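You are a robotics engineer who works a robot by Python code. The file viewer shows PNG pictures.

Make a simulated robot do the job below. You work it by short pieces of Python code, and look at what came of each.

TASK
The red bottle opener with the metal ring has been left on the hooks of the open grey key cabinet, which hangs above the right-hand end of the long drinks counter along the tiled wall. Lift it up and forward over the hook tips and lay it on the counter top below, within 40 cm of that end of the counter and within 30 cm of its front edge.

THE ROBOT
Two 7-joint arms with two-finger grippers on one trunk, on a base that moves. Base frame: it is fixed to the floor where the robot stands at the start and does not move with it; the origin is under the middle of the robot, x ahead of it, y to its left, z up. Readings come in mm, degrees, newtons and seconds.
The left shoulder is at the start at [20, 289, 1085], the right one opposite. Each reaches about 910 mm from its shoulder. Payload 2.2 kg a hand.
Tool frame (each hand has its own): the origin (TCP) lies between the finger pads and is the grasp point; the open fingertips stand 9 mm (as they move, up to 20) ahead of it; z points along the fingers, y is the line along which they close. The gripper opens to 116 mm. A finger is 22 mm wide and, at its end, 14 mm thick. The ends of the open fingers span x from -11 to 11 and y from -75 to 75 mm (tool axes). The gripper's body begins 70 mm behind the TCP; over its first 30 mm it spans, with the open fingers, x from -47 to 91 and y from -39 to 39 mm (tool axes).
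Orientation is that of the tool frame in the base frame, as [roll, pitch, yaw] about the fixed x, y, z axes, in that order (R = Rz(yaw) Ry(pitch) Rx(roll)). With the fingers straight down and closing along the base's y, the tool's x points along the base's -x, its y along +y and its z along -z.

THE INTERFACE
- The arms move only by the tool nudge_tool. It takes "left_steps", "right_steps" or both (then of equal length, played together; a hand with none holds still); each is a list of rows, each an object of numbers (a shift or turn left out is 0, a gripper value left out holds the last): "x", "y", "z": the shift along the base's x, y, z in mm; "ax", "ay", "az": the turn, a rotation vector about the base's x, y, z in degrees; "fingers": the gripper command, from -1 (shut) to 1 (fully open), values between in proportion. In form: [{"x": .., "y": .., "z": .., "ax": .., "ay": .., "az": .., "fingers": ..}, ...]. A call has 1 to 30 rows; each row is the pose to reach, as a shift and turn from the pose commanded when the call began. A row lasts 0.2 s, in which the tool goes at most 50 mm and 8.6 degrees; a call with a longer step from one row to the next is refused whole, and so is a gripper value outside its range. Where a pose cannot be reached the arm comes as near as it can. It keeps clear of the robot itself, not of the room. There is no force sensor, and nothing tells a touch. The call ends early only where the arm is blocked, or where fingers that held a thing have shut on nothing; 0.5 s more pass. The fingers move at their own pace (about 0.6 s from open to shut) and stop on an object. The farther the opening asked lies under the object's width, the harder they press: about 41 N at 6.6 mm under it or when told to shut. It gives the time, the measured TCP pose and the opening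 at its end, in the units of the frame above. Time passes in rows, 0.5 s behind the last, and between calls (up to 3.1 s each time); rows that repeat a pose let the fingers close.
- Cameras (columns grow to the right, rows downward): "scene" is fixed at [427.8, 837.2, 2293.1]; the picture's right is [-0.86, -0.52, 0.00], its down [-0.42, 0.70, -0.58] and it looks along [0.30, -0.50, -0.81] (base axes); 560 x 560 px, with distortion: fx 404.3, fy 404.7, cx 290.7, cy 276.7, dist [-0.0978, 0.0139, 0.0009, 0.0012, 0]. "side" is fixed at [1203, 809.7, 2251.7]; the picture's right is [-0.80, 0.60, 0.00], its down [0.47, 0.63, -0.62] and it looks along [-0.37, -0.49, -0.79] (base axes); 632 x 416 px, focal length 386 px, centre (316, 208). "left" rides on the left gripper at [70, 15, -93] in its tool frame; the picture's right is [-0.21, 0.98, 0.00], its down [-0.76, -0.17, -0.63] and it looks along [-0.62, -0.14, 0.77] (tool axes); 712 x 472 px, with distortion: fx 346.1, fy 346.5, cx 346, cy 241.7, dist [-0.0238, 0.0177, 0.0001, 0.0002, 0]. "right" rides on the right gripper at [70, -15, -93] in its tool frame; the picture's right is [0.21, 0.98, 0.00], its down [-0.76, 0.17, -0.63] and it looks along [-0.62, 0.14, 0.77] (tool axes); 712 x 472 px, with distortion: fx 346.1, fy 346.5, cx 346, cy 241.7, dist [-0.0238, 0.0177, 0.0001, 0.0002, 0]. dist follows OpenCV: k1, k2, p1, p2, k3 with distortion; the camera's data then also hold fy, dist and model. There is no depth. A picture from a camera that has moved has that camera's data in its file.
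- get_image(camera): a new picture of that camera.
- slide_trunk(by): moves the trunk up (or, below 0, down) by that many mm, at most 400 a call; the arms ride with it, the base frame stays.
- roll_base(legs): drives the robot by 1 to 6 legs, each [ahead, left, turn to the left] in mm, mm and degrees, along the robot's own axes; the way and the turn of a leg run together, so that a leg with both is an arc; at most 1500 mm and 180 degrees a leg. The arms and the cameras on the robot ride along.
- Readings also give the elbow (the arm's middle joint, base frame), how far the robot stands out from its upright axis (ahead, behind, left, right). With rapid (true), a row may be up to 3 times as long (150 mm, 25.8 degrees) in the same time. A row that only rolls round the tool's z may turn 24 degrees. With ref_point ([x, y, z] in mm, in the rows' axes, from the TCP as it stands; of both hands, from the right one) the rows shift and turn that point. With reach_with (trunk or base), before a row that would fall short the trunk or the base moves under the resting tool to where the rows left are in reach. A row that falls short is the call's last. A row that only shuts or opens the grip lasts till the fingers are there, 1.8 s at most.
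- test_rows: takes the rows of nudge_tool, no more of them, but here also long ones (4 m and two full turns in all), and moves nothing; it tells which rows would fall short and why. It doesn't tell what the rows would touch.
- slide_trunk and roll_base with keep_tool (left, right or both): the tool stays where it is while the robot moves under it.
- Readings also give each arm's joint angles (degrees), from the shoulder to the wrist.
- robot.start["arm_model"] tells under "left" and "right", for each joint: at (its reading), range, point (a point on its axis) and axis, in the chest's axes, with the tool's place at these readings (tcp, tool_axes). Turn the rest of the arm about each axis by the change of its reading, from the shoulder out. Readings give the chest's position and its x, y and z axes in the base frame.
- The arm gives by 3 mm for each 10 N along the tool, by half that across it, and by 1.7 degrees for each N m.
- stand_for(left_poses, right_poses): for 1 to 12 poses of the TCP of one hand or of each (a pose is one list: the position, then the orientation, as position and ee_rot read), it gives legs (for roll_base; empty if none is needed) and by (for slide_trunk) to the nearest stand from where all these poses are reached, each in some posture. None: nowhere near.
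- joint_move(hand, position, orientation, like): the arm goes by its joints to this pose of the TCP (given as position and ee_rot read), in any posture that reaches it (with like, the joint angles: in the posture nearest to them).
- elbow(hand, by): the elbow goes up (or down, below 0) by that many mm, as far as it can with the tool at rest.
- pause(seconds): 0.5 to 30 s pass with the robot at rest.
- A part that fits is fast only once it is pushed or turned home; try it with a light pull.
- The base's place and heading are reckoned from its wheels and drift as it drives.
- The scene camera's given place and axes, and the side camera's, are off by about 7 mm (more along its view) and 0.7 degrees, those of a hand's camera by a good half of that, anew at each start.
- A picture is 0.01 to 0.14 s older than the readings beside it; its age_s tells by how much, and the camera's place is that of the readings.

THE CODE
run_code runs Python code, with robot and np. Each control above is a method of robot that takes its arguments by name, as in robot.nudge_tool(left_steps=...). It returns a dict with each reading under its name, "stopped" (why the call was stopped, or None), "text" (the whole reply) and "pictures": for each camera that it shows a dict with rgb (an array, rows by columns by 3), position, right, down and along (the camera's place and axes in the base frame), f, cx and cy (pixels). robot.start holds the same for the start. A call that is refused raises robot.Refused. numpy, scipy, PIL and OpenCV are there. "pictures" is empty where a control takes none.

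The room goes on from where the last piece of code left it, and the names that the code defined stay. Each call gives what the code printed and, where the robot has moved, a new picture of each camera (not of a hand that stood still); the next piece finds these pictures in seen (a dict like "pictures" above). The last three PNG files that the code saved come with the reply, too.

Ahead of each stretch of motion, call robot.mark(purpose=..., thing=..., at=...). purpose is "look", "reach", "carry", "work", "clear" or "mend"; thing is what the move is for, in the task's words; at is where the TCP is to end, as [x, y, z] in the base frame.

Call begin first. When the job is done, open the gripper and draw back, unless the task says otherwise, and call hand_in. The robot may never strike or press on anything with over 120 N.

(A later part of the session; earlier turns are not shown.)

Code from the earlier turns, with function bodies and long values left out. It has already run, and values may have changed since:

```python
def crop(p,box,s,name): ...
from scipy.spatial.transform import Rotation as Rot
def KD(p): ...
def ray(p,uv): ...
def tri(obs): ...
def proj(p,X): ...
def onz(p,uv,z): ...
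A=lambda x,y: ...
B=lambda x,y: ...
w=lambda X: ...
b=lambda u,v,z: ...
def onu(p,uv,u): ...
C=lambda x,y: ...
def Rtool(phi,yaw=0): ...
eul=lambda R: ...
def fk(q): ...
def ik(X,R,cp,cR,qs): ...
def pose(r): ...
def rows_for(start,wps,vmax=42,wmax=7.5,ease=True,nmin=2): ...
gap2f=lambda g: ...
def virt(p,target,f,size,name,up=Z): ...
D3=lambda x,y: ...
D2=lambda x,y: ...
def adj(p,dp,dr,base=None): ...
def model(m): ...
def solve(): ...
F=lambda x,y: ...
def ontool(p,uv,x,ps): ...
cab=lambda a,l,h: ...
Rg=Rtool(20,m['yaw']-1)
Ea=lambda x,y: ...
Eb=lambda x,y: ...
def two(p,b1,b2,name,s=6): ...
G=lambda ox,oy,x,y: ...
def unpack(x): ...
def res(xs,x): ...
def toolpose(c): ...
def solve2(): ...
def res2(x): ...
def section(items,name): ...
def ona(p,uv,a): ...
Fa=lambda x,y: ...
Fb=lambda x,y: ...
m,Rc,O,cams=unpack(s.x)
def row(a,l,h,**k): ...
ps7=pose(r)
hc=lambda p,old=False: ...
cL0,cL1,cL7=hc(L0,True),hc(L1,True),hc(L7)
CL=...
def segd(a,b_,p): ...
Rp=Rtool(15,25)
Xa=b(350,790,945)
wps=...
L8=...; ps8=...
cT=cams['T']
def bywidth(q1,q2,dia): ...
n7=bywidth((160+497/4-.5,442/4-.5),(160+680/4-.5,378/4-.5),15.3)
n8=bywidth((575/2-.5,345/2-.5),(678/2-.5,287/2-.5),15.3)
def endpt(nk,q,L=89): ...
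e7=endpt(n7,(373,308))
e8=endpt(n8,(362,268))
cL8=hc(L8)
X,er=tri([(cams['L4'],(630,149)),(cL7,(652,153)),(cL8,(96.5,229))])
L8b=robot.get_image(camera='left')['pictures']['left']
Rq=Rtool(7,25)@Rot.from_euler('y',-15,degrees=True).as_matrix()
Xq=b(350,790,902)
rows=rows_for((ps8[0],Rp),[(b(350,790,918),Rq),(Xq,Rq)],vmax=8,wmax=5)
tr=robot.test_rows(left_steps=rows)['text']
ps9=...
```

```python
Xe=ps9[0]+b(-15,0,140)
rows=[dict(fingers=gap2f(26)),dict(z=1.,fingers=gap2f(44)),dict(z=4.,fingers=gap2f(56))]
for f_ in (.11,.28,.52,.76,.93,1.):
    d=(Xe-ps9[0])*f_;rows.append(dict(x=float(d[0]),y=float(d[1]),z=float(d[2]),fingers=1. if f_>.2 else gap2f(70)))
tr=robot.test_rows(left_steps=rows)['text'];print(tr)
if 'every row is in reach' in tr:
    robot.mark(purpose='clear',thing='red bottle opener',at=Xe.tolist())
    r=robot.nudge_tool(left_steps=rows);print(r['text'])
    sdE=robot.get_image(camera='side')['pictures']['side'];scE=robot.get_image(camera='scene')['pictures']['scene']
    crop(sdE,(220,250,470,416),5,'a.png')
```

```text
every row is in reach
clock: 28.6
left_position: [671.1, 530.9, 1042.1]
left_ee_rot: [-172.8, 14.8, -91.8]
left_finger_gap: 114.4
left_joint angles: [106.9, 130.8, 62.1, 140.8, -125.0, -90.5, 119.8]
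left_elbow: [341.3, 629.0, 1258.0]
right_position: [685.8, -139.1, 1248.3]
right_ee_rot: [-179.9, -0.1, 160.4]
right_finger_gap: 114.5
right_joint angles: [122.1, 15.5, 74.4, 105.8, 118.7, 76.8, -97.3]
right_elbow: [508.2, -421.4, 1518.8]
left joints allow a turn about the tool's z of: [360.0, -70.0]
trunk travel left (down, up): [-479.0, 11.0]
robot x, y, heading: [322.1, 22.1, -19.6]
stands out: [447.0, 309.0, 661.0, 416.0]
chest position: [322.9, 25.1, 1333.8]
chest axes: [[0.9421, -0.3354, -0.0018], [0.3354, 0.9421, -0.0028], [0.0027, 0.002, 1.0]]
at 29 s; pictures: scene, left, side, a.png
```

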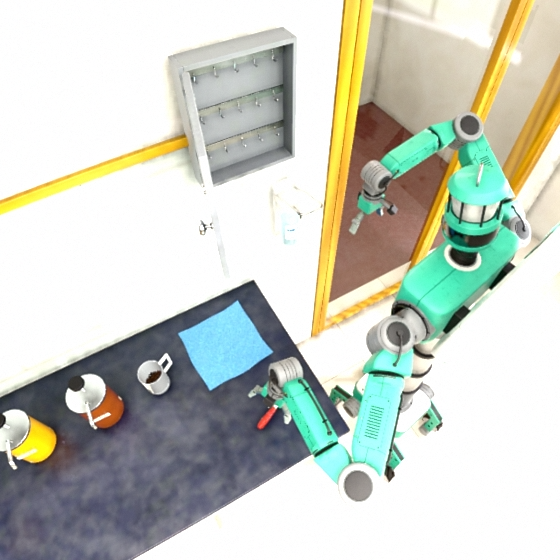

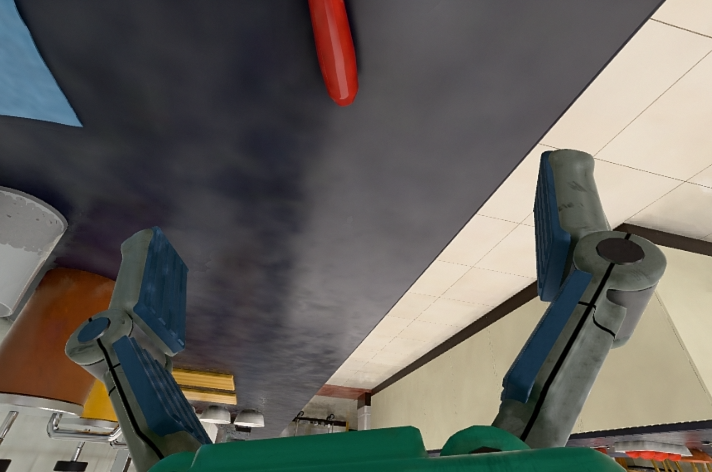

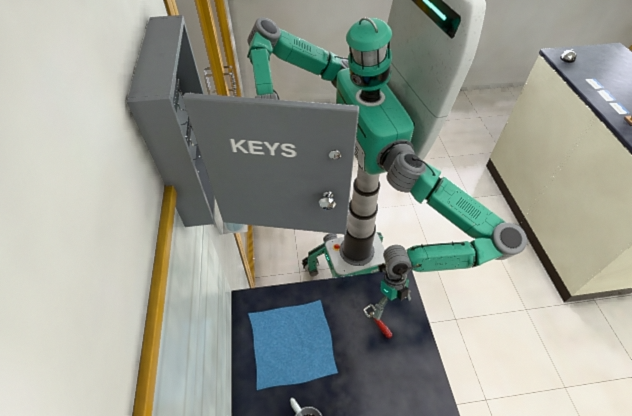

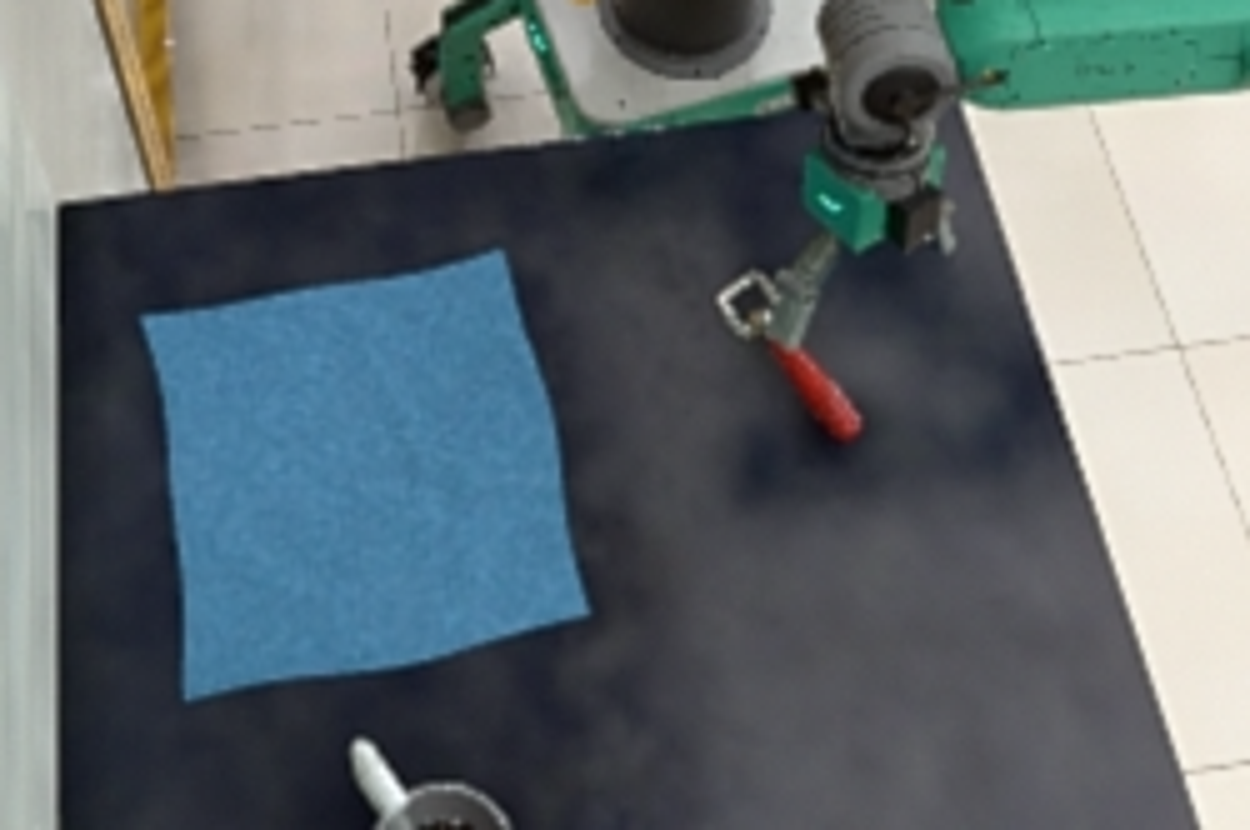

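```python
c0=w(onz(cams['sd'],(412,269),879))
for k,q in dict(handle_end=(850,438),ring_a=(716,300),ring_b=(755,270)).items():
    print(k,(w(onz(cams['sd'],(220+q[0]/5-.5,250+q[1]/5-.5),886))-c0)[:2],'(from front edge, from end)')
```

```text
handle_end [163.9 257.6] (from front edge, from end)
ring_a [235.6 141.9] (from front edge, from end)
ring_b [201.2 122.9] (from front edge, from end)
at 29 s; pictures: none, as the robot has not moved
```

Request:
hand_in()

```text
Handed in.
```

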